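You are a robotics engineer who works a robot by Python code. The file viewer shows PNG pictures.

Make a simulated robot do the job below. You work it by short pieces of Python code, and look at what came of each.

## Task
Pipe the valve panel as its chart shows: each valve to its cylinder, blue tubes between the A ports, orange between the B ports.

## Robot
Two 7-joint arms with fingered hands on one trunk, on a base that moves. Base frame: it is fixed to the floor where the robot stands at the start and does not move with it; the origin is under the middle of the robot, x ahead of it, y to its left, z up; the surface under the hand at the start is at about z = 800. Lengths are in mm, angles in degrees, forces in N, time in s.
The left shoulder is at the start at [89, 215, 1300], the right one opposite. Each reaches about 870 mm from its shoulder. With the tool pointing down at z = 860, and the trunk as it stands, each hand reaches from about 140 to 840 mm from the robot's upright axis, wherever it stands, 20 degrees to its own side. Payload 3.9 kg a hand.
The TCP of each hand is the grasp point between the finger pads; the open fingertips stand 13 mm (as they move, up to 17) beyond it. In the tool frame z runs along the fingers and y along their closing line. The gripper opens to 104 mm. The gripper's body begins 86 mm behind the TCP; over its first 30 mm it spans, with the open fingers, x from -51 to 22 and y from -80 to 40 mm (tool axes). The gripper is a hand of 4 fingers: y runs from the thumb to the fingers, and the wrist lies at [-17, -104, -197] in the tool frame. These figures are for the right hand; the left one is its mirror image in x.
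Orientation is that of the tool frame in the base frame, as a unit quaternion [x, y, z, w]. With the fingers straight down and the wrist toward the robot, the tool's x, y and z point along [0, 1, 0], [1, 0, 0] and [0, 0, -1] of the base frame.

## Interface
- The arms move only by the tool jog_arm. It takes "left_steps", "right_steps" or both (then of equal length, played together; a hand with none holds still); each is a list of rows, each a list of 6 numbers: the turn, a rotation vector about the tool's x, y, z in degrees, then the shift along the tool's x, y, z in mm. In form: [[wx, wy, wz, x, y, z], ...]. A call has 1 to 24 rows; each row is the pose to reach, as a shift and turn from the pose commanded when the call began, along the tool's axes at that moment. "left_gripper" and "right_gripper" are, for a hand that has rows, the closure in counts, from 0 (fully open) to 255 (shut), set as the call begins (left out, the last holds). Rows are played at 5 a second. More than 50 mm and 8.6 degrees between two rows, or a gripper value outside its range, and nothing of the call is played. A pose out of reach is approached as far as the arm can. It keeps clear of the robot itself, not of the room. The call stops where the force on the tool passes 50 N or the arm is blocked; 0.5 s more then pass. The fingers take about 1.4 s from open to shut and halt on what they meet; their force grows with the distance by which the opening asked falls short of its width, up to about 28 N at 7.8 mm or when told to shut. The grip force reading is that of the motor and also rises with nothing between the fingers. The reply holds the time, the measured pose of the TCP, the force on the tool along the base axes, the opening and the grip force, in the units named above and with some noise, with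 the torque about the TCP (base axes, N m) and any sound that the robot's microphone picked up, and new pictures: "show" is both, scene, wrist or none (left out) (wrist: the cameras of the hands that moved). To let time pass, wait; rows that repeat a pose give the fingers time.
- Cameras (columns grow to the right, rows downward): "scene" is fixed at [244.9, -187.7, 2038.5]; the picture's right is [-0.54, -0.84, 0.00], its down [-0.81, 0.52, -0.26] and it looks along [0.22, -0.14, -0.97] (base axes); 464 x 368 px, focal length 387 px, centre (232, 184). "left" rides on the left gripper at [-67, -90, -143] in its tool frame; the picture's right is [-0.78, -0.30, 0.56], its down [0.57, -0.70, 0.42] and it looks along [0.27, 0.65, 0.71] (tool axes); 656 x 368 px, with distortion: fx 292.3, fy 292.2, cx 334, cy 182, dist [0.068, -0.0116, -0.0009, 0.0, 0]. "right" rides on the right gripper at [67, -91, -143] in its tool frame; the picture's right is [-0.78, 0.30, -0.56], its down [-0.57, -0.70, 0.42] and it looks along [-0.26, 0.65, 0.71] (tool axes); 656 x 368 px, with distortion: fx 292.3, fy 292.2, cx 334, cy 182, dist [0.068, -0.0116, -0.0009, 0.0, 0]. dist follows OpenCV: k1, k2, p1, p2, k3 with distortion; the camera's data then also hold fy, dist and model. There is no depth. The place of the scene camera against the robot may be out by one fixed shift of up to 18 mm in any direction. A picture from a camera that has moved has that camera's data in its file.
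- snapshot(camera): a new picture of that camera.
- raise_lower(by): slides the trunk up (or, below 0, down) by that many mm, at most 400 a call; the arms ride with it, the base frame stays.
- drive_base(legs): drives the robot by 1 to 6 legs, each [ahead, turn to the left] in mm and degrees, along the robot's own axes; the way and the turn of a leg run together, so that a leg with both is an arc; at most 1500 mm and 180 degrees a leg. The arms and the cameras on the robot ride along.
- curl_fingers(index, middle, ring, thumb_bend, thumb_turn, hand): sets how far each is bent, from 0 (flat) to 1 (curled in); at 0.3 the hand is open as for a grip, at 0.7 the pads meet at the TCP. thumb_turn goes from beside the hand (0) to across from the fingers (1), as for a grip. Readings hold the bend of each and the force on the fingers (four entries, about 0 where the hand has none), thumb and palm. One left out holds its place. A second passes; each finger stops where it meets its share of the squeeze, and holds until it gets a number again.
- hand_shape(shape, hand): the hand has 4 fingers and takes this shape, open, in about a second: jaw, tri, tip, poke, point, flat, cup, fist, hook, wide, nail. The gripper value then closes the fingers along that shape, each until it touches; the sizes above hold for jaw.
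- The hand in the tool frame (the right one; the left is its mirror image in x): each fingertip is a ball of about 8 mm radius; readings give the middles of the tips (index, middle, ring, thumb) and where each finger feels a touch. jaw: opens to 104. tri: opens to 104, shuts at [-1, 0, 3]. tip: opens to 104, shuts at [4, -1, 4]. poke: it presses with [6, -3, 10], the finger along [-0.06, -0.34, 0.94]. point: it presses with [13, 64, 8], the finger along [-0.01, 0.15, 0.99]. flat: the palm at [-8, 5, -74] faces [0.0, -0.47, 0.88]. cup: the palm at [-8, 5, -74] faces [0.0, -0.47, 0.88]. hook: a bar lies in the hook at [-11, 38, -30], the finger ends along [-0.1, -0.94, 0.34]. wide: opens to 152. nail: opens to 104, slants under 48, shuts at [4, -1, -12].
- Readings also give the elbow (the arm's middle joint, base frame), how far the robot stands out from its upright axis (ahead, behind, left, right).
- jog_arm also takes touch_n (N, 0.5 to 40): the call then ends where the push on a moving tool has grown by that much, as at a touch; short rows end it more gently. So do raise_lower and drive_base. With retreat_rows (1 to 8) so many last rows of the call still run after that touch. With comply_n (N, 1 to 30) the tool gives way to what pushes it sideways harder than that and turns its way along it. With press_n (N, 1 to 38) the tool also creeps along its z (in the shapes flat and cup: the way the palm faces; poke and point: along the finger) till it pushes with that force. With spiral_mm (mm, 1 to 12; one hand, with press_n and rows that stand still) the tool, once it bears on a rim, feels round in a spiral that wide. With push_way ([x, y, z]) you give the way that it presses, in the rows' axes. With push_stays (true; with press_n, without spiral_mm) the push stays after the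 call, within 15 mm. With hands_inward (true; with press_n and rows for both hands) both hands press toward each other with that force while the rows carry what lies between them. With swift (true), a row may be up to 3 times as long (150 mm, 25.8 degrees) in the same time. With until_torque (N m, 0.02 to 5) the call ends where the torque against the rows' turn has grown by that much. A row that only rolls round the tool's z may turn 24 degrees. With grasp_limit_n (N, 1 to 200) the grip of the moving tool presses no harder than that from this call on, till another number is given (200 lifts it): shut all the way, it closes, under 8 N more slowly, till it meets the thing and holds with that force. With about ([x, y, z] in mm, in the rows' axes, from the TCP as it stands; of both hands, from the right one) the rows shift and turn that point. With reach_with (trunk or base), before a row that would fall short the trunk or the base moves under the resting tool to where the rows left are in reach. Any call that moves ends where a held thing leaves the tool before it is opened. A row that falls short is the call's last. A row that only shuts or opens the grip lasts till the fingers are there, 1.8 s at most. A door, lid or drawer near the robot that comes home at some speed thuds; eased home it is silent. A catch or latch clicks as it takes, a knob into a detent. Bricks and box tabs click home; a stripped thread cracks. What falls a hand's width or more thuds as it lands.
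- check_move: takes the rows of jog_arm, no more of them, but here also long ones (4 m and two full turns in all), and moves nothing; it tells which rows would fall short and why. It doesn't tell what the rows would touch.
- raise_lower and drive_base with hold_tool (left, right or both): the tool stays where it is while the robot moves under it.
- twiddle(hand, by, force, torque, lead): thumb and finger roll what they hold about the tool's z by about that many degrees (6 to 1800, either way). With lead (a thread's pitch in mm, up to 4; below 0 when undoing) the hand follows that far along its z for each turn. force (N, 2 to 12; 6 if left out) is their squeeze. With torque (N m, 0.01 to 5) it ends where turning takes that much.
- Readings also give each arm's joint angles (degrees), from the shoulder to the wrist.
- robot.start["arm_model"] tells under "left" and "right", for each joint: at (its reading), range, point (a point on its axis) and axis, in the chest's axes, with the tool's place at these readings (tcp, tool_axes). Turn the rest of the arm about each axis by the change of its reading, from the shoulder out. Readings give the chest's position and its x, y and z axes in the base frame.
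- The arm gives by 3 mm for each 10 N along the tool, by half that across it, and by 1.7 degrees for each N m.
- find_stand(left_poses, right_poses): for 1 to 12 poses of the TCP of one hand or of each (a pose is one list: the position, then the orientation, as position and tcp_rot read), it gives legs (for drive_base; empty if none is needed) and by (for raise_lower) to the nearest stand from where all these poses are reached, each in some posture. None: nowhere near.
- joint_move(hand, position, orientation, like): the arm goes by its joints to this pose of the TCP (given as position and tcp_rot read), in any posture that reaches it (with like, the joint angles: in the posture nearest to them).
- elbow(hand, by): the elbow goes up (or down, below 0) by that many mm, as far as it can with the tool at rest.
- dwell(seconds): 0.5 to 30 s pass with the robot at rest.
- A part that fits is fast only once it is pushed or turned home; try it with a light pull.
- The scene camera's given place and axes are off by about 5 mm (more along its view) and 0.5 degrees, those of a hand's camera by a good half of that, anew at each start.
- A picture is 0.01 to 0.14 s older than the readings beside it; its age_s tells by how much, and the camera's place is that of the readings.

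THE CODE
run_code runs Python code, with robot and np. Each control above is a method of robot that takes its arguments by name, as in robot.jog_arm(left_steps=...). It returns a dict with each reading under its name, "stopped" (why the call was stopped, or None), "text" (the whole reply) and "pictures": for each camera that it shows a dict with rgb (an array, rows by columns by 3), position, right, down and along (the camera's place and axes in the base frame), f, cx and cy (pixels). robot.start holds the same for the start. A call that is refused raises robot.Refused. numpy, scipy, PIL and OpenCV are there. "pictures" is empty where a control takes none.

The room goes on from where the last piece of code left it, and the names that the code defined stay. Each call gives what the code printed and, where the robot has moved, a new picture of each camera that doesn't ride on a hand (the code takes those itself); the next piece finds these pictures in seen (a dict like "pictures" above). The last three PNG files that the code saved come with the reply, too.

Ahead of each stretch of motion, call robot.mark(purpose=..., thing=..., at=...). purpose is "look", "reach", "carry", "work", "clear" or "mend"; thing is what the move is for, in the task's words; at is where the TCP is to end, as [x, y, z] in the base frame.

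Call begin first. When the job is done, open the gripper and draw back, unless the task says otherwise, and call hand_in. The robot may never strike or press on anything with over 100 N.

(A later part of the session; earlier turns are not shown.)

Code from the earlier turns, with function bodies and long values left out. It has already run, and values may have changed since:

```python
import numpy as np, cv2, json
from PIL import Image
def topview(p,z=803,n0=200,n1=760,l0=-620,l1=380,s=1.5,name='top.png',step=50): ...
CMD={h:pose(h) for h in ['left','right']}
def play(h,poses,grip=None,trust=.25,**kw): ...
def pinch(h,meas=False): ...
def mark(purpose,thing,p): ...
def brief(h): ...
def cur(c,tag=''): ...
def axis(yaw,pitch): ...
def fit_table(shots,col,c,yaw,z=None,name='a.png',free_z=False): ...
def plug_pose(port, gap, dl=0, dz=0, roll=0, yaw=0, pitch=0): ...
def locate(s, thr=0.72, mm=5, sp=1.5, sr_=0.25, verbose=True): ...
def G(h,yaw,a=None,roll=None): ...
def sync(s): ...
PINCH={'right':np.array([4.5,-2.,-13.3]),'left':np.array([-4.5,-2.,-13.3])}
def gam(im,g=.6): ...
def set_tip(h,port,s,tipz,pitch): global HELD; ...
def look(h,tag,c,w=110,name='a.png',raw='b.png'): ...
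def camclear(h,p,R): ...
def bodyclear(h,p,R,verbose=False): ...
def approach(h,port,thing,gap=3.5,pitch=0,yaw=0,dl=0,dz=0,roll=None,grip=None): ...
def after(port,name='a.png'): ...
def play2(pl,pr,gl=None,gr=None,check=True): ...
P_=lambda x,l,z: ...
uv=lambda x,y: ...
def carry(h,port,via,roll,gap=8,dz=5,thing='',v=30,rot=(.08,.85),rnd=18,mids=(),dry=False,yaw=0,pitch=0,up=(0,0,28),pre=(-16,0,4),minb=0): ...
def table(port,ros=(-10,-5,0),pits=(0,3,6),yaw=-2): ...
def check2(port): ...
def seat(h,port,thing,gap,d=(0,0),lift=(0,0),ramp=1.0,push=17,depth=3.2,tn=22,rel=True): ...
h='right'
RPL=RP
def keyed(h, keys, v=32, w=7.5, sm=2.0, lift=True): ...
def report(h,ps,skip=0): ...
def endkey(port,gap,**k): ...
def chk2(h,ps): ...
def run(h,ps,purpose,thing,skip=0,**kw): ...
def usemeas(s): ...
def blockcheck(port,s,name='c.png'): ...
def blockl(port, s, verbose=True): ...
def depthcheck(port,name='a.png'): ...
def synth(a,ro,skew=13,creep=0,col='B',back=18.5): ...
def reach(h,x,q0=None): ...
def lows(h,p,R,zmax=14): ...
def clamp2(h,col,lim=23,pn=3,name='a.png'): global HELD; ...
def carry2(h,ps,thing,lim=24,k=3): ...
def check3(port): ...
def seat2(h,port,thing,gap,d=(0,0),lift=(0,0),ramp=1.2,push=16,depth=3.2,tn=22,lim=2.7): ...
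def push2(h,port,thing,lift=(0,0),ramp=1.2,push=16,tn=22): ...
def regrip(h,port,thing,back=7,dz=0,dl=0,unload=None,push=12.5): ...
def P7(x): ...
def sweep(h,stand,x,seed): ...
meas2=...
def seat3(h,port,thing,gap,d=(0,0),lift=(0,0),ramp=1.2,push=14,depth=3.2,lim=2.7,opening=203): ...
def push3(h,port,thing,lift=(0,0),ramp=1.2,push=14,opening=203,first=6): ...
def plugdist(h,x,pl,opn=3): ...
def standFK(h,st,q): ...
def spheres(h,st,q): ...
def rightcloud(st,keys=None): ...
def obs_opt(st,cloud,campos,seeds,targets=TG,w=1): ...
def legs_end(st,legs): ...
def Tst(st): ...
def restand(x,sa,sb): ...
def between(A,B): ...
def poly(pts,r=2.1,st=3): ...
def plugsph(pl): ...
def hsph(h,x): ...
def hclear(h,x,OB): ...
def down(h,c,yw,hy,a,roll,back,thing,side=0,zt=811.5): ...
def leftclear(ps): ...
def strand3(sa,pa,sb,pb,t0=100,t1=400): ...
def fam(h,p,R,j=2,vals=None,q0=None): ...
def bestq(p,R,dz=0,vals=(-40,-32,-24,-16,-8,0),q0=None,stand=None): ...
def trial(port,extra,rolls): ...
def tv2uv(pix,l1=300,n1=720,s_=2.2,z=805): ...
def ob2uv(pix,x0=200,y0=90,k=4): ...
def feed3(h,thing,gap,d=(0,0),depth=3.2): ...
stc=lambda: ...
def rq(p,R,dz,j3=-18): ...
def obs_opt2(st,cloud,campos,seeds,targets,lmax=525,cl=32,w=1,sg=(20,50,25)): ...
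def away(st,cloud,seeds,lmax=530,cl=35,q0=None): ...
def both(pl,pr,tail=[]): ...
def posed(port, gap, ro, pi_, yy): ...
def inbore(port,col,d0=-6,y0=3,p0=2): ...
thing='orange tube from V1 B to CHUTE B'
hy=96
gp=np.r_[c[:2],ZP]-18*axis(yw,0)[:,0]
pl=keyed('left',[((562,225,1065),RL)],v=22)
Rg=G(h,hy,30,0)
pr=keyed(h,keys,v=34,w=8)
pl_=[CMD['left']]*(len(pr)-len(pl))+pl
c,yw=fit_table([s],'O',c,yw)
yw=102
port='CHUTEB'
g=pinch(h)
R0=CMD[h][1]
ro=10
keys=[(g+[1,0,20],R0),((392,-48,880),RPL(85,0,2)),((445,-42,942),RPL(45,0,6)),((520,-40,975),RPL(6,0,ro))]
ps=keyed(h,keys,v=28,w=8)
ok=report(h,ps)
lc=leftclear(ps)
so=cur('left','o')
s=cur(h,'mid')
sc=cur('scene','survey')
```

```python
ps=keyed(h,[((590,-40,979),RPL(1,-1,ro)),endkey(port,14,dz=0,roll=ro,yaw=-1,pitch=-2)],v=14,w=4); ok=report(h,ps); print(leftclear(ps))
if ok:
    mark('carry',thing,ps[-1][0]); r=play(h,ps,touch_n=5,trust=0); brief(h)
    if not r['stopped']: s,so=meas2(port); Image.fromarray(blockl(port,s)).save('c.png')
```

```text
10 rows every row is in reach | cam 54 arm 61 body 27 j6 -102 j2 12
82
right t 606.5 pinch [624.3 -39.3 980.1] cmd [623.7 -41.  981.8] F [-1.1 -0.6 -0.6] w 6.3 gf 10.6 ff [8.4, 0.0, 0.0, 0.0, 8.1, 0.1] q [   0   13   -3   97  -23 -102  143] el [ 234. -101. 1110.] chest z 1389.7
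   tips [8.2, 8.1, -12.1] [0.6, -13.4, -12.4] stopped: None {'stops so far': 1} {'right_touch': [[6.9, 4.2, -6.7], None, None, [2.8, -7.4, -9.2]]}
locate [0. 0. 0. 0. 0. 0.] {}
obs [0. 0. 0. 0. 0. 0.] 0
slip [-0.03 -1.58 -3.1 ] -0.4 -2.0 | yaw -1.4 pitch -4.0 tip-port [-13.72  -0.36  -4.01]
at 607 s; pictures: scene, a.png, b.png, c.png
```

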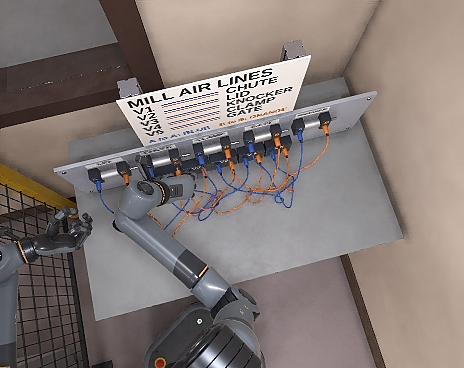

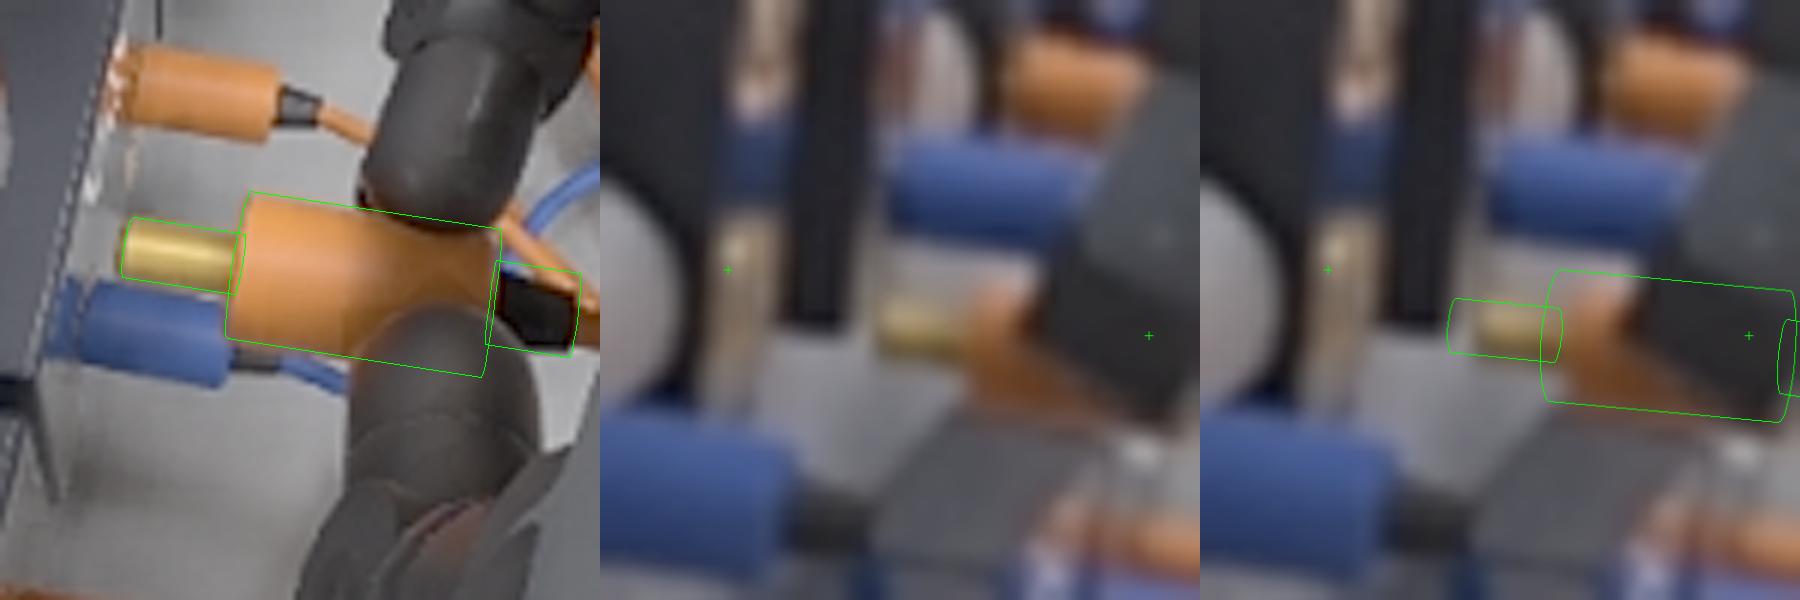

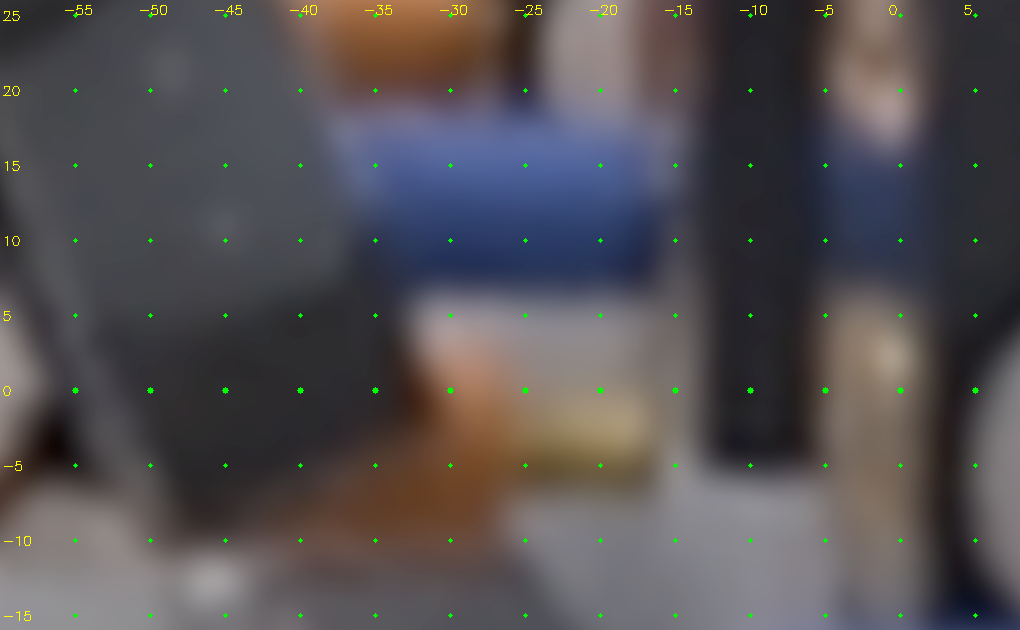

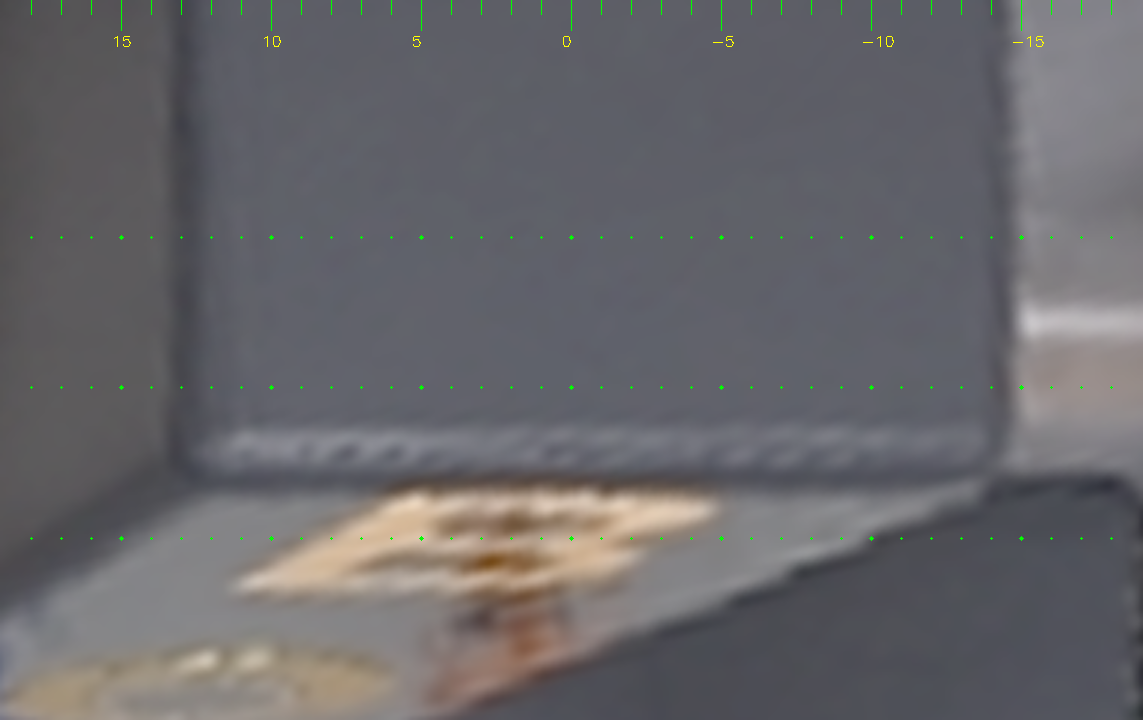

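```python
set_tip(h,port,s,-.4,1.5)
x=plug_pose(port,-11,roll=10,pitch=1.5,yaw=-2); cl=bodyclear(h,*x,True); print(reach(h,x))
if camclear(h,*x)>2:
    approach(h,port,thing,gap=4.5,pitch=1.5,yaw=-2,dl=-.8,dz=-.1,roll=10)
    s,so=check3(port)
```

```text
tip-port [-13.26   0.9   -0.4 ] yaw -0.0 pitch 1.5 pinch in plug axes [-18.7   0.1   4.8] d [ 0.88 -0.21  0.43]
plugs iPIP 17 | panel thIP 10 | bench rPIP 170 | cam-plugs 149 cam-panel 27 wrist [ 570.   56. 1152.]
('every row is in reach', array([   5,   14,   -2,   92,  -22, -102,  144,    0]), 61)
right t 607.4 pinch [633.5 -40.5 979.4] cmd [632.8 -40.4 980.9] F [-0.4 -0.9 -1. ] w 6.5 gf 11.0 ff [8.2, 0.0, 0.1, 0.0, 7.9, 0.1] q [   2   13   -2   95  -23 -102  144] el [ 244.  -95. 1108.] chest z 1389.7
   tips [8.2, 8.1, -12.1] [1.1, -14.9, -13.9] stopped: None {'stops so far': 1} {'right_touch': [[6.3, 3.6, -6.8], None, None, [3.3, -7.6, -10.6]]}
locate [0. 0. 0. 0. 0. 0.] {}
hand cam: tip-port [-3.85 -0.11 -1.16] yaw -1.8 cam-port [-17.  59. 158.]
free pitch -3.7 yaw -1.6 tip [-4.45  0.28 -0.79]
at 608 s; pictures: scene, a.png, b.png, c.png
```

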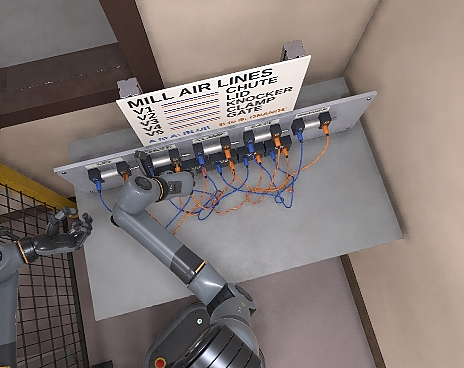

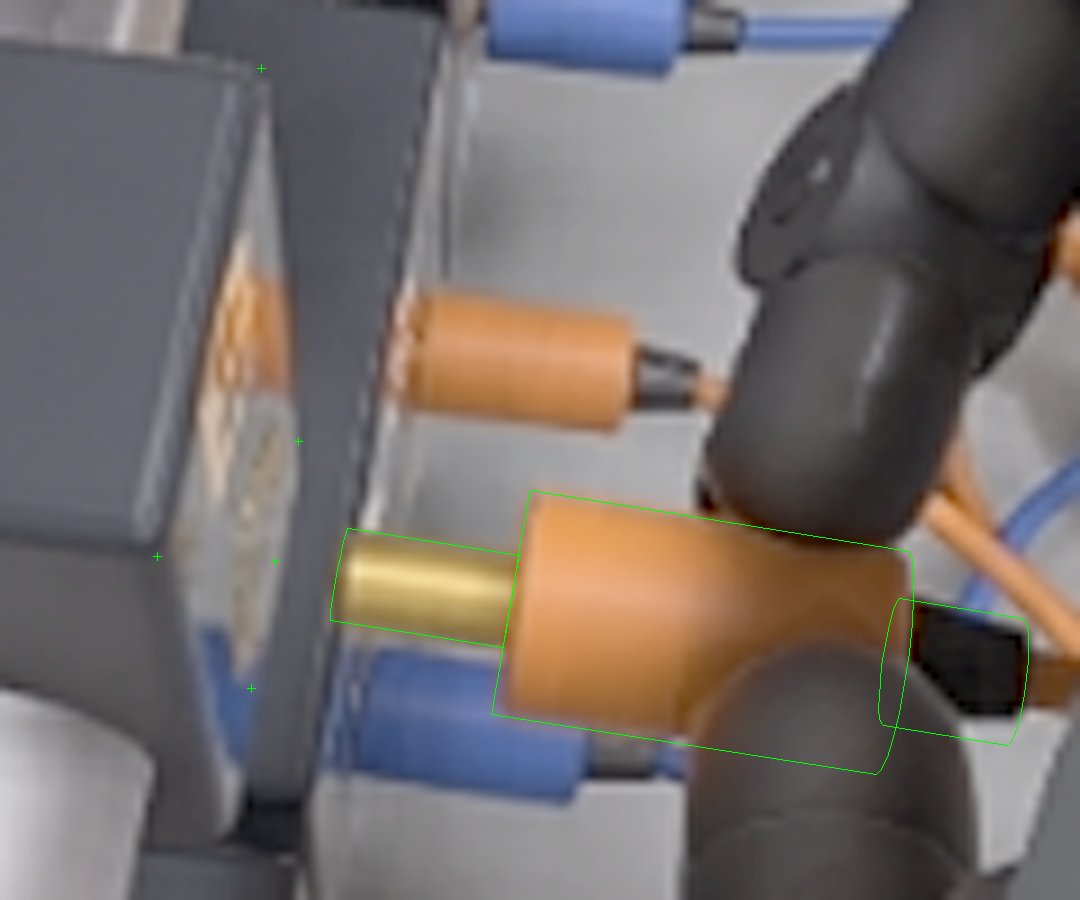

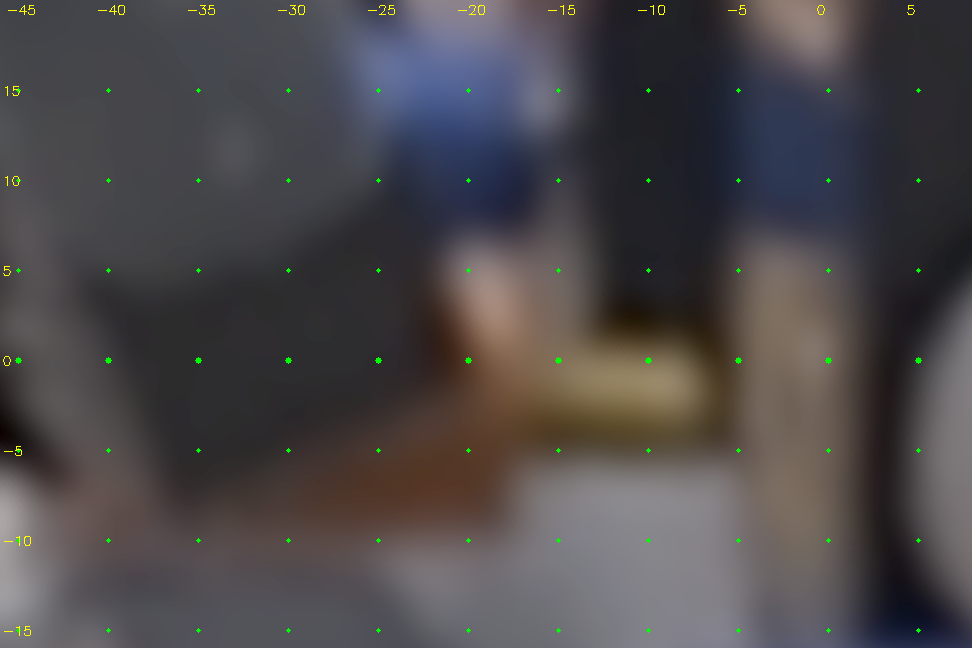

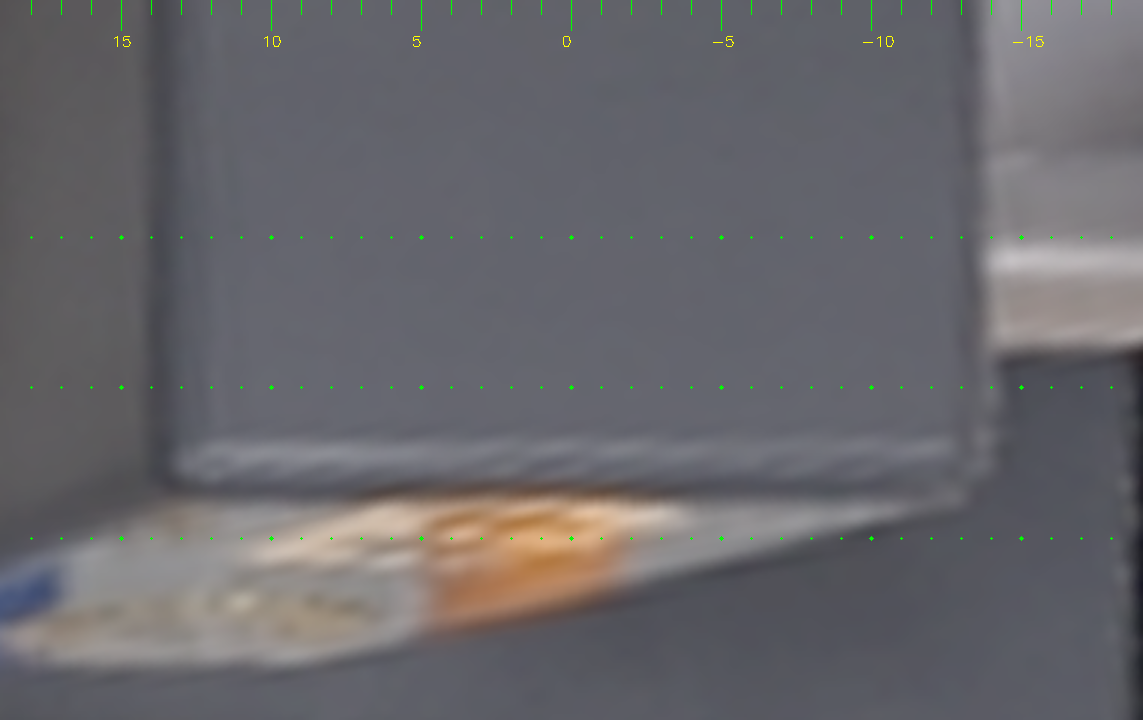

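```python
print(h,port,thing,pinch(h))
ok=seat3(h,port,thing,4.2,d=(-.4,-.6),lift=(0,.7),push=12,depth=3.5)
print(ok)
after(port)
```

```text
right CHUTEB orange tube from V1 B to CHUTE B [632.81 -40.44 980.94]
fed F [-2.  -1.1 -1. ] None thumb [1.1, -14.9, -13.9]
at seal F [-6.7 -0.8 -1. ] ff [24.1, 0.1, 0.0, 0.0, 22.7, 0.1] None
STOP/short: None [-8.8 -2.   0. ]
right t 611.7 pinch [649.7 -41.6 981.1] cmd [658.5 -39.6 981. ] F [-13.1  -3.1   0.6] w 6.2 gf 28.2 ff [26.4, 0.1, 0.0, 0.0, 23.4, 0.1] q [   6   15   -2   90  -21 -102  144] el [ 266.  -92. 1111.] chest z 1389.4
   tips [8.2, 8.1, -12.1] [-0.3, -13.1, -14.0] stopped: None {'heard': 'snap', 'stops so far': 1} {'right_touch': [[3.6, 4.1, -5.4], None, None, [2.0, -7.5, -8.4]]}
HEARD snap moved [ 3.2 -1.3  0. ]
PULL [ 2.9 -2.5  2.6] pinch [649.3 -41.5 981.2]
True
at 614 s; pictures: scene, a.png
```

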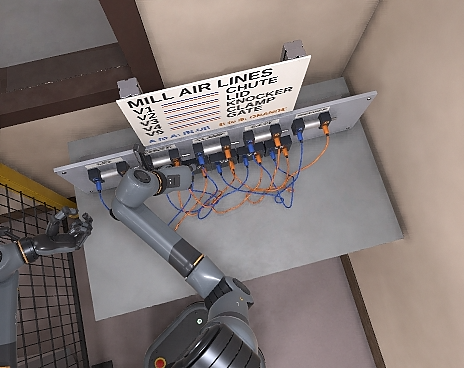

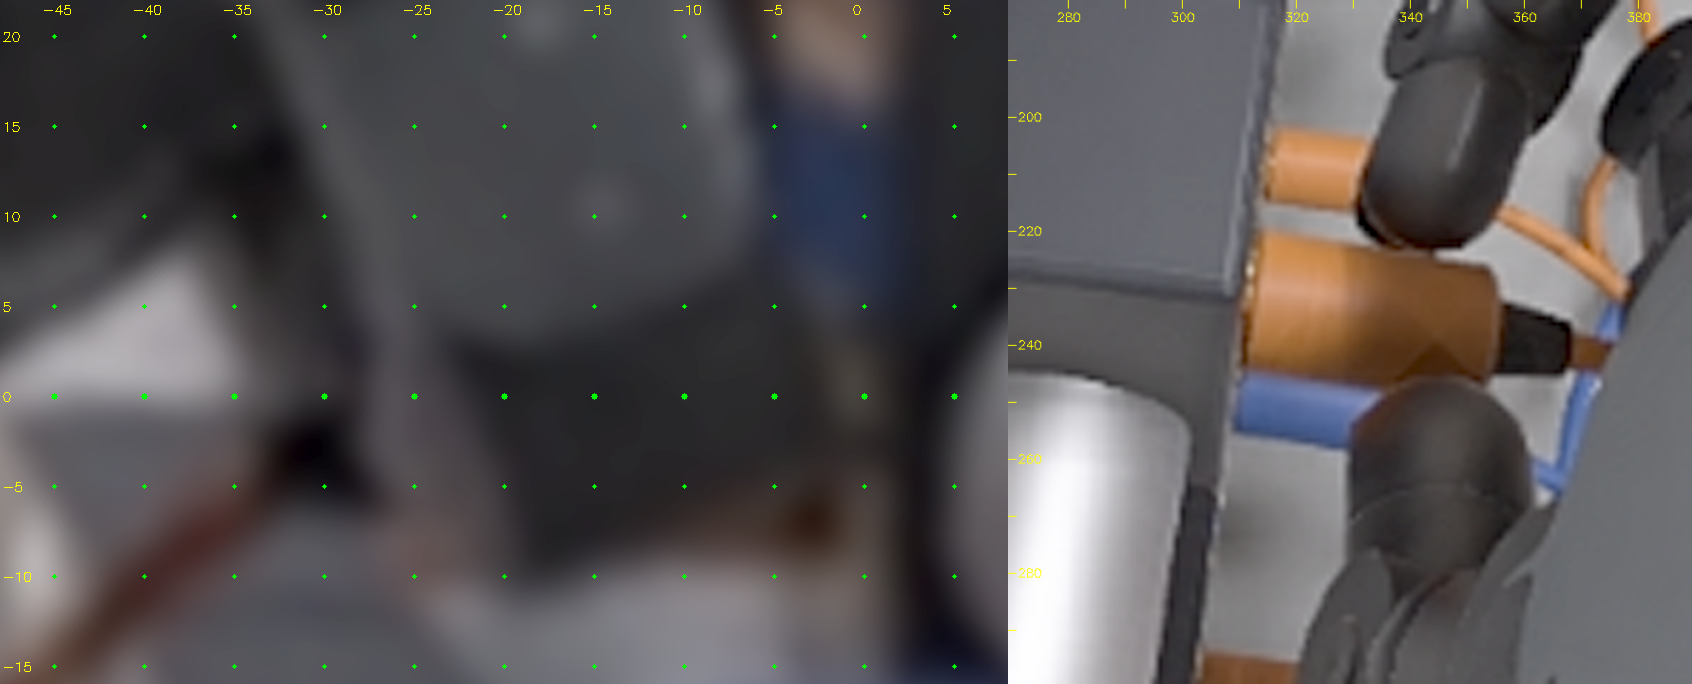

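```python
print(pinch('right'),pinch('left'))
print(CMD['right'],CMD['left'])
```

```text
[650.4 -40.8 981. ] [ 562.4  224.6 1065.3]
(array([652.2, -40.9, 967. ]), array([[ 0.9, -0.2,  0.5],
       [-0.3, -1. ,  0. ],
       [ 0.4, -0.2, -0.9]])) (array([ 566.5,  211.4, 1068.5]), array([[-0.7, -0.4,  0.6],
       [-0.4, -0.5, -0.8],
       [ 0.6, -0.8,  0.2]]))
at 614 s; pictures: none, as the robot has not moved
```

```python
Rr=CMD['right'][1]; Rl=CMD['left'][1]
pr=keyed('right',[(pinch('right')+[-14,0,16],Rr),(np.array([580,-42,1050.]),Rr),(np.array([470,-70,1110.]),Rr)])
pl=keyed('left',[(np.array([520,245,1080.]),Rl),(np.array([430,270,1100.]),Rl)])
print(len(pr),len(pl))
both(pl,pr)
print([np.round(x[0]).tolist() for x in pr])
```

```text
10 7
between [86, 99, 114, 130, 145, 158, 166, 174, 182, 185] lmax 520 nmax 579
body [8, 22, 46, 53, 53, 53, 53, 53, 53, 53] cam 29.0 q [ -18.   -7.   -5.  136.  -49. -114.  121.    0.] [ 20.  24. -33.  84. -80.  75. -46.   0.]
every row is in reach
left fingertips at the last pose, as now bent (base frame): [[487.0, 116.0, 1083.0], [471.0, 150.0, 1106.0], [455.0, 156.0, 1119.0], [499.0, 127.0, 1117.0]]
right fingertips at the last pose, as now bent (base frame): [[421.0, -228.0, 1106.0], [395.0, -199.0, 1141.0], [379.0, -186.0, 1139.0], [429.0, -196.0, 1110.0]]
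[[648.0, -41.0, 972.0], [633.0, -41.0, 987.0], [612.0, -42.0, 1007.0], [591.0, -43.0, 1026.0], [568.0, -46.0, 1042.0], [545.0, -52.0, 1056.0], [521.0, -58.0, 1069.0], [496.0, -64.0, 1083.0], [478.0, -69.0, 1093.0], [472.0, -70.0, 1096.0]]
at 614 s; pictures: scene
```

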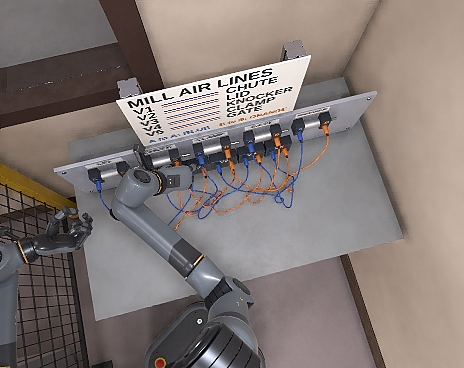

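```python
pr=keyed('right',[(pinch('right')+[-14,0,16],Rr),(np.array([585,-45,1048.]),Rr),(np.array([490,-130,1115.]),Rr)])
pl=keyed('left',[(np.array([520,232,1080.]),Rl),(np.array([440,250,1105.]),Rl)])
print(len(pr),len(pl)); both(pl,pr)
mark('clear','orange tube from V1 B to CHUTE B',pr[-1][0])
r=play2(pl[:3],pr[:3])
if r is not None and not r['stopped']:
    r=play2(pl[3:],pr[3:],gl=0,gr=0,check=False)
print(r['text'][:1500])
from PIL import Image
for c in ['left','right']:
    p=robot.snapshot(camera=c)['pictures'][c]
    Image.fromarray(p['rgb']).resize((1968,1104),Image.LANCZOS).save(f'fin_{c}.png')
p=robot.snapshot(camera='scene')['pictures']['scene']
Image.fromarray(p['rgb']).crop((50,40,390,260)).resize((1700,1100),Image.LANCZOS).save('fin_scene.png')
```

```text
10 7
between [85, 93, 106, 121, 141, 161, 179, 198, 213, 218] lmax 514 nmax 579
body [8, 23, 48, 53, 53, 53, 53, 53, 53, 53] cam 29.0 q [ -18.    1.    5.  137.  -36. -114.  119.    0.] [ 21.  22. -34.  84. -81.  73. -45.   0.]
every row is in reach
left fingertips at the last pose, as now bent (base frame): [[490.0, 94.0, 1088.0], [474.0, 128.0, 1111.0], [459.0, 134.0, 1124.0], [502.0, 105.0, 1122.0]]
right fingertips at the last pose, as now bent (base frame): [[421.0, -291.0, 1111.0], [396.0, -262.0, 1145.0], [380.0, -249.0, 1144.0], [430.0, -259.0, 1115.0]]
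every row is in reach
left off 1.1 right off 0.8 None
left off 1.9 right off 1.4 None
t: 618.1
left_position: [497.2, 87.2, 1108.4]
left_tcp_rot: [0.31, -0.572, 0.75, 0.118]
left_ft_force: [-0.3, 0.1, 0.7]
left_wrist_torque: [0.02, 0.01, 0.02]
left_gripper_width: 94.2
left_grip_force: 0.0
left_shape: nail
left_bend: [0.33, 0.93, 0.95, 0.36, 0.98]
left_finger forces: [0.1, 0.0, 0.0, 0.0, 0.0, 0.1]
left_fingertips: [[-12.6, 53.3, 4.2], [10.9, -3.2, -45.3], [29.4, -6.4, -54.2], [0.0, -60.2, 0.7]]
left_joint angles: [21.4, 22.3, -34.7, 84.0, -80.9, 72.5, -44.4]
left_elbow: [160.5, 435.7, 1140.4]
right_position: [428.8, -275.6, 1100.5]
right_tcp_rot: [0.929, -0.284, 0.237, -0.018]
right_ft_force: [0.2, -0.5, -0.3]
right_wrist_torque: [-0.01, -0.04, 0.02]
right_gripper_width: 96.2
right_grip_force: 0.0
right_shape: nail
right_bend: [0.32, 0.93, 0.95, 0.32, 0.97]
right_finger forces: [0.0, 0.0, 0.0, 0.0, 0.1, 0.0]
right_fingertips: [[12.4, 57.9, 3.0], [-11.0, -2.6, -46.1], [-29.7, -6.0, -54.1], [-0.4, -60.5, 0.9]]
right_joint angles: [-18.7, 2.8, 5.1, 137.4, -34.5, -114.9, 120.1]
right_elbow: [87.7, -144.9, 1108.9]
left joints allow a turn about the tool's z of: [250.0, -320.0]
right joints allow a turn about the tool's z of: [10.0, -50.0]
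trunk travel left (down, up): [-843.0, 97.0]
robot x, y, heading: [31.9, 83.5, 13.4]
stands out: [573.0, 240.0, 387.0, 507.0]
chest position: [31.4, 85.7, 1390.1]
chest axes: [[0.9728, 0.2318, -0.0001], [-0.2318, 0.9728, 0.0001], [0.0002, -0.0001, 1.0]]
stops so far: 1
at 620 s; pictures: scene, fin_left.png, fin_right.png, fin_scene.png
```

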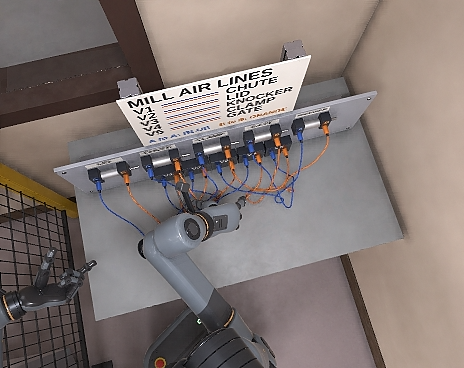

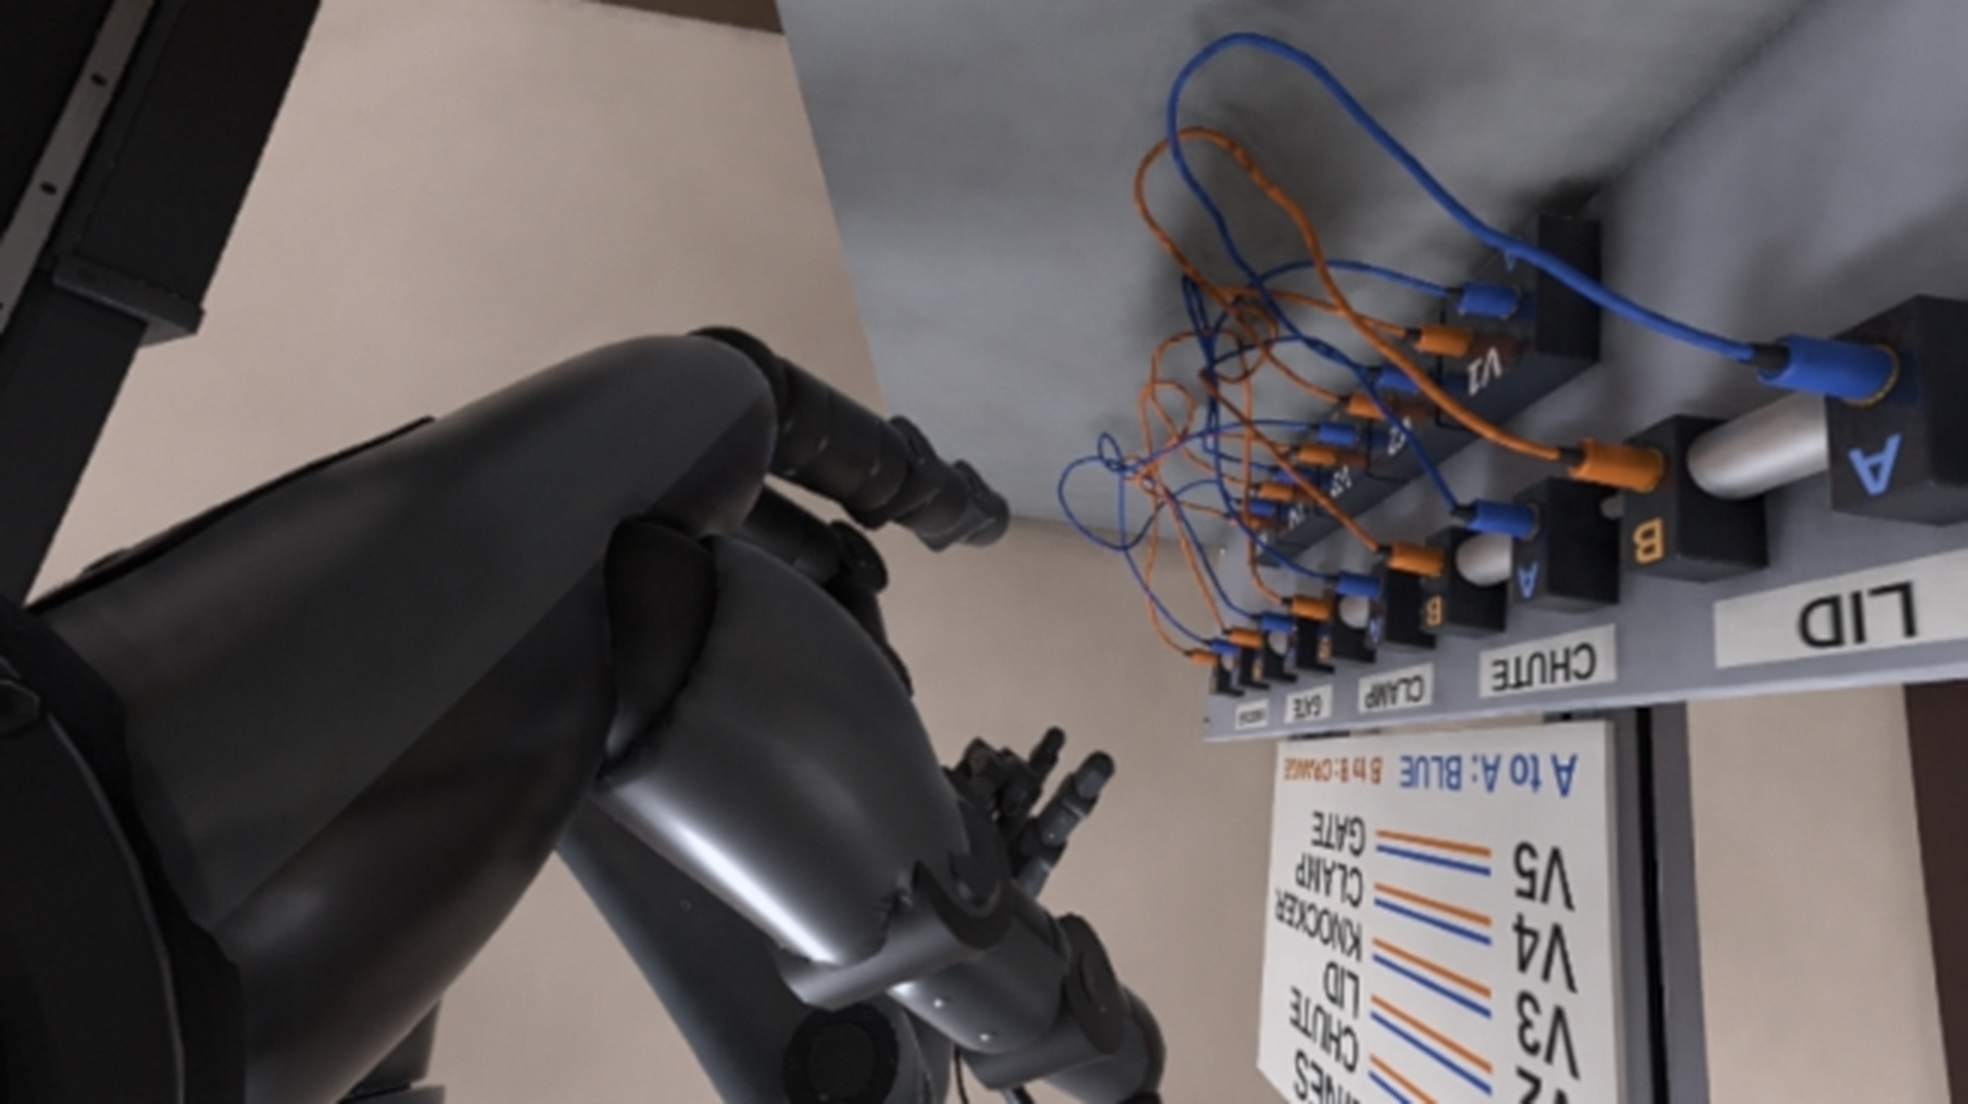

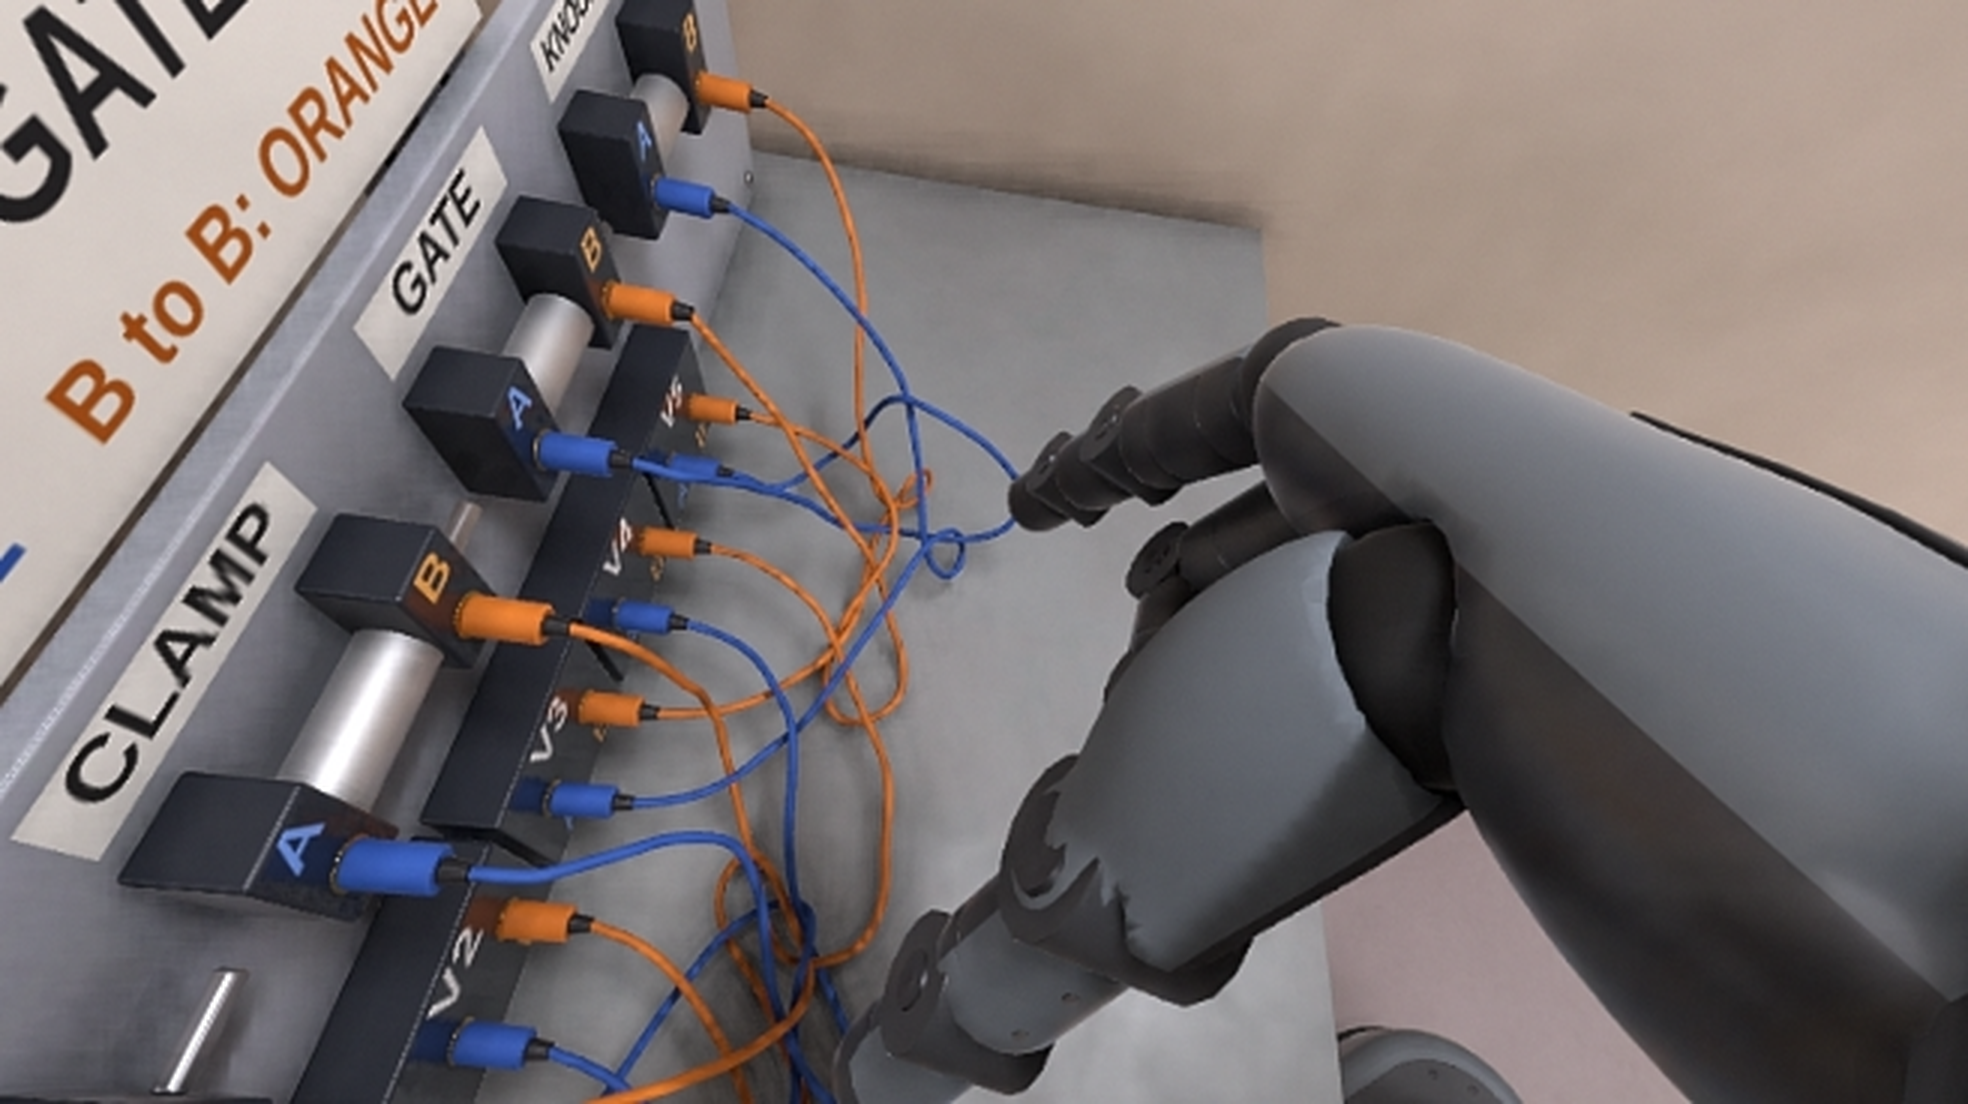

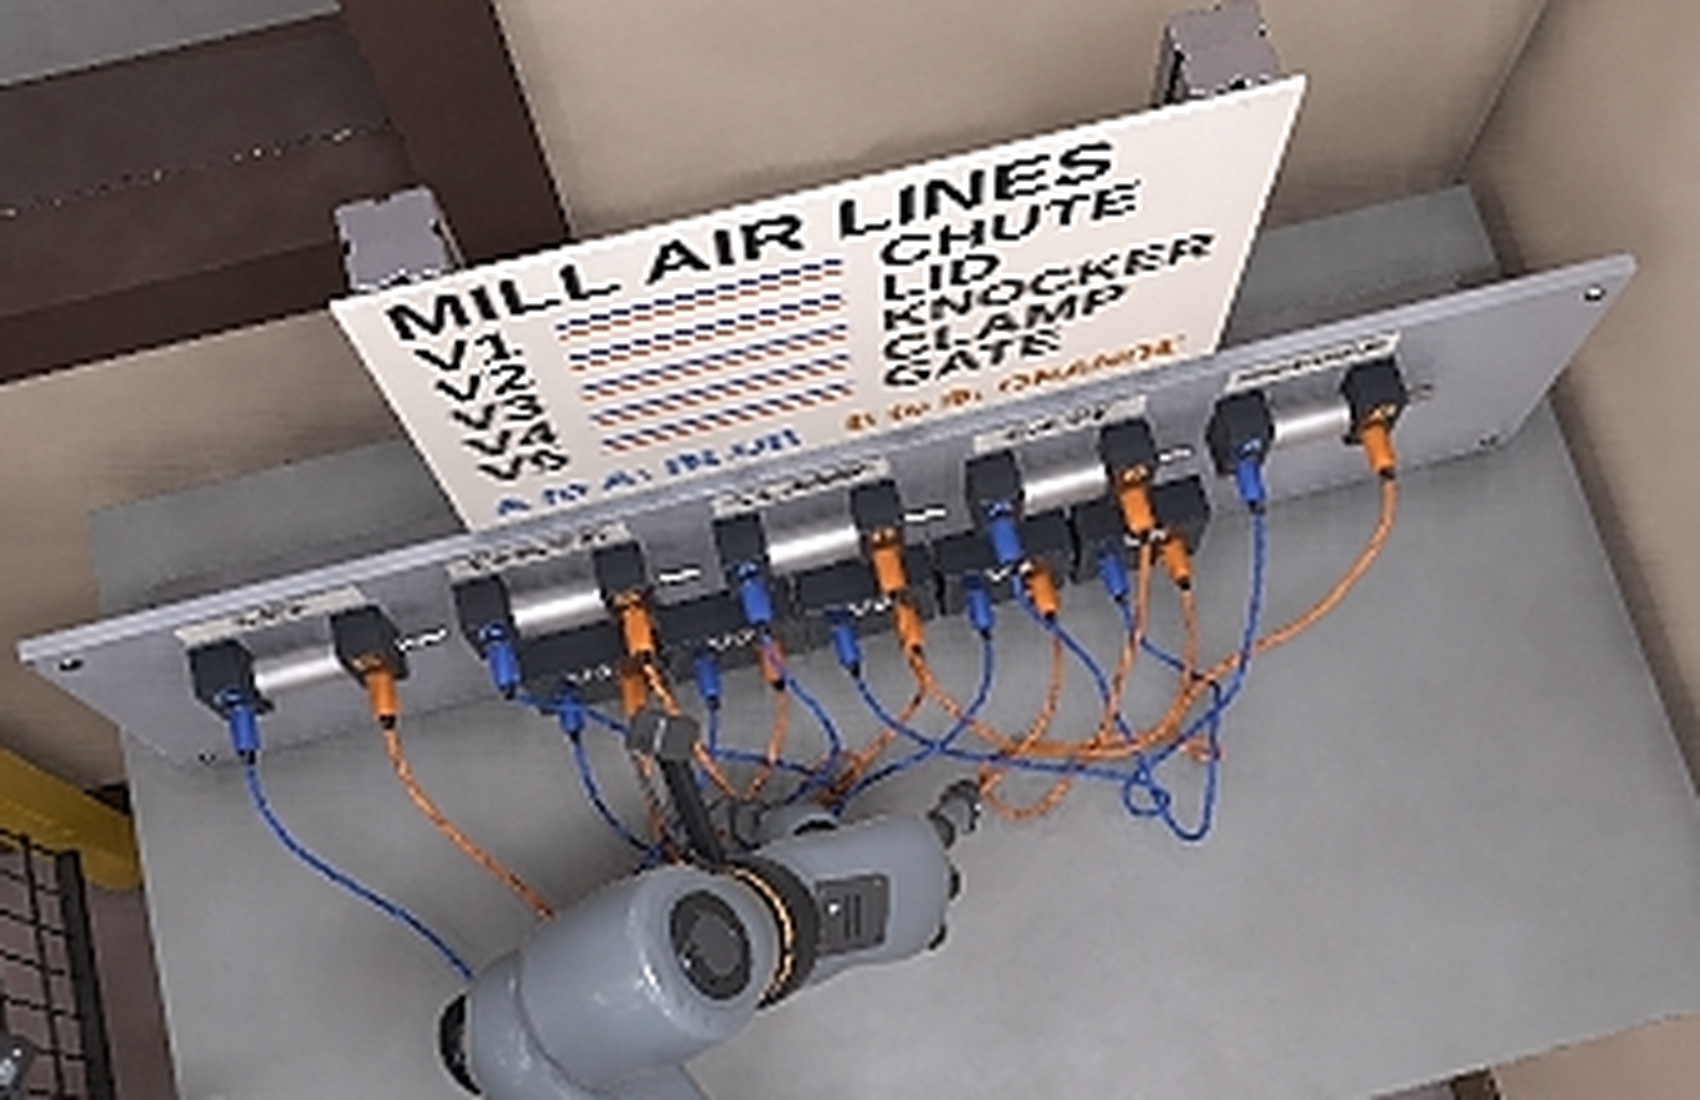

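```python
import cv2
def avg(c,n=6):
    return np.mean([robot.snapshot(camera=c)['pictures'][c]['rgb'].astype(float) for _ in range(n)],0)
AR=avg('right'); AL=avg('left')
def tile(A,x,y,w=50,hh=32,s=8,lab=''):
    M=np.float32([[s,0,-(x-w/2)*s],[0,s,-(y-hh/2)*s]])
    im=cv2.warpAffine(np.clip(255*(A/255)**.75,0,255).astype(np.uint8),M,(w*s,hh*s),flags=cv2.INTER_CUBIC)
    cv2.putText(im,lab,(5,20),0,.7,(255,255,0),2); return im
R_={'KNOCKER B':(725,92),'KNOCKER A':(685,197),'GATE B':(640,303),'GATE A':(578,453),'CLAMP B':(505,618),'CLAMP A':(395,866),'V5B':(712,408),'V5A':(695,468),'V4B':(668,543),'V4A':(643,616),'V3B':(612,709),'V3A':(585,800),'V2B':(538,920),'V2A':(490,1043)}
L_={'LID A':(1835,368),'LID B':(1620,463),'CHUTE A':(1503,518),'CHUTE B':(1415,558),'V1A':(1488,298),'V1B':(1445,340)}
T=[tile(AR,x/3,y/3,lab=k) for k,(x,y) in R_.items()]+[tile(AL,x/3,y/3,lab=k) for k,(x,y) in L_.items()]
Image.fromarray(np.vstack([np.hstack(T[i:i+4]) for i in range(0,20,4)])).save('fin_plugs.png')
Image.fromarray(cv2.resize(np.clip(255*(AL/255)**.7,0,255).astype(np.uint8)[0:240,340:640][::-1,::-1],None,fx=5,fy=5,interpolation=cv2.INTER_CUBIC)).save('fin_l2.png')
```

```text
at 625 s; pictures: fin_plugs.png, fin_l2.png
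```

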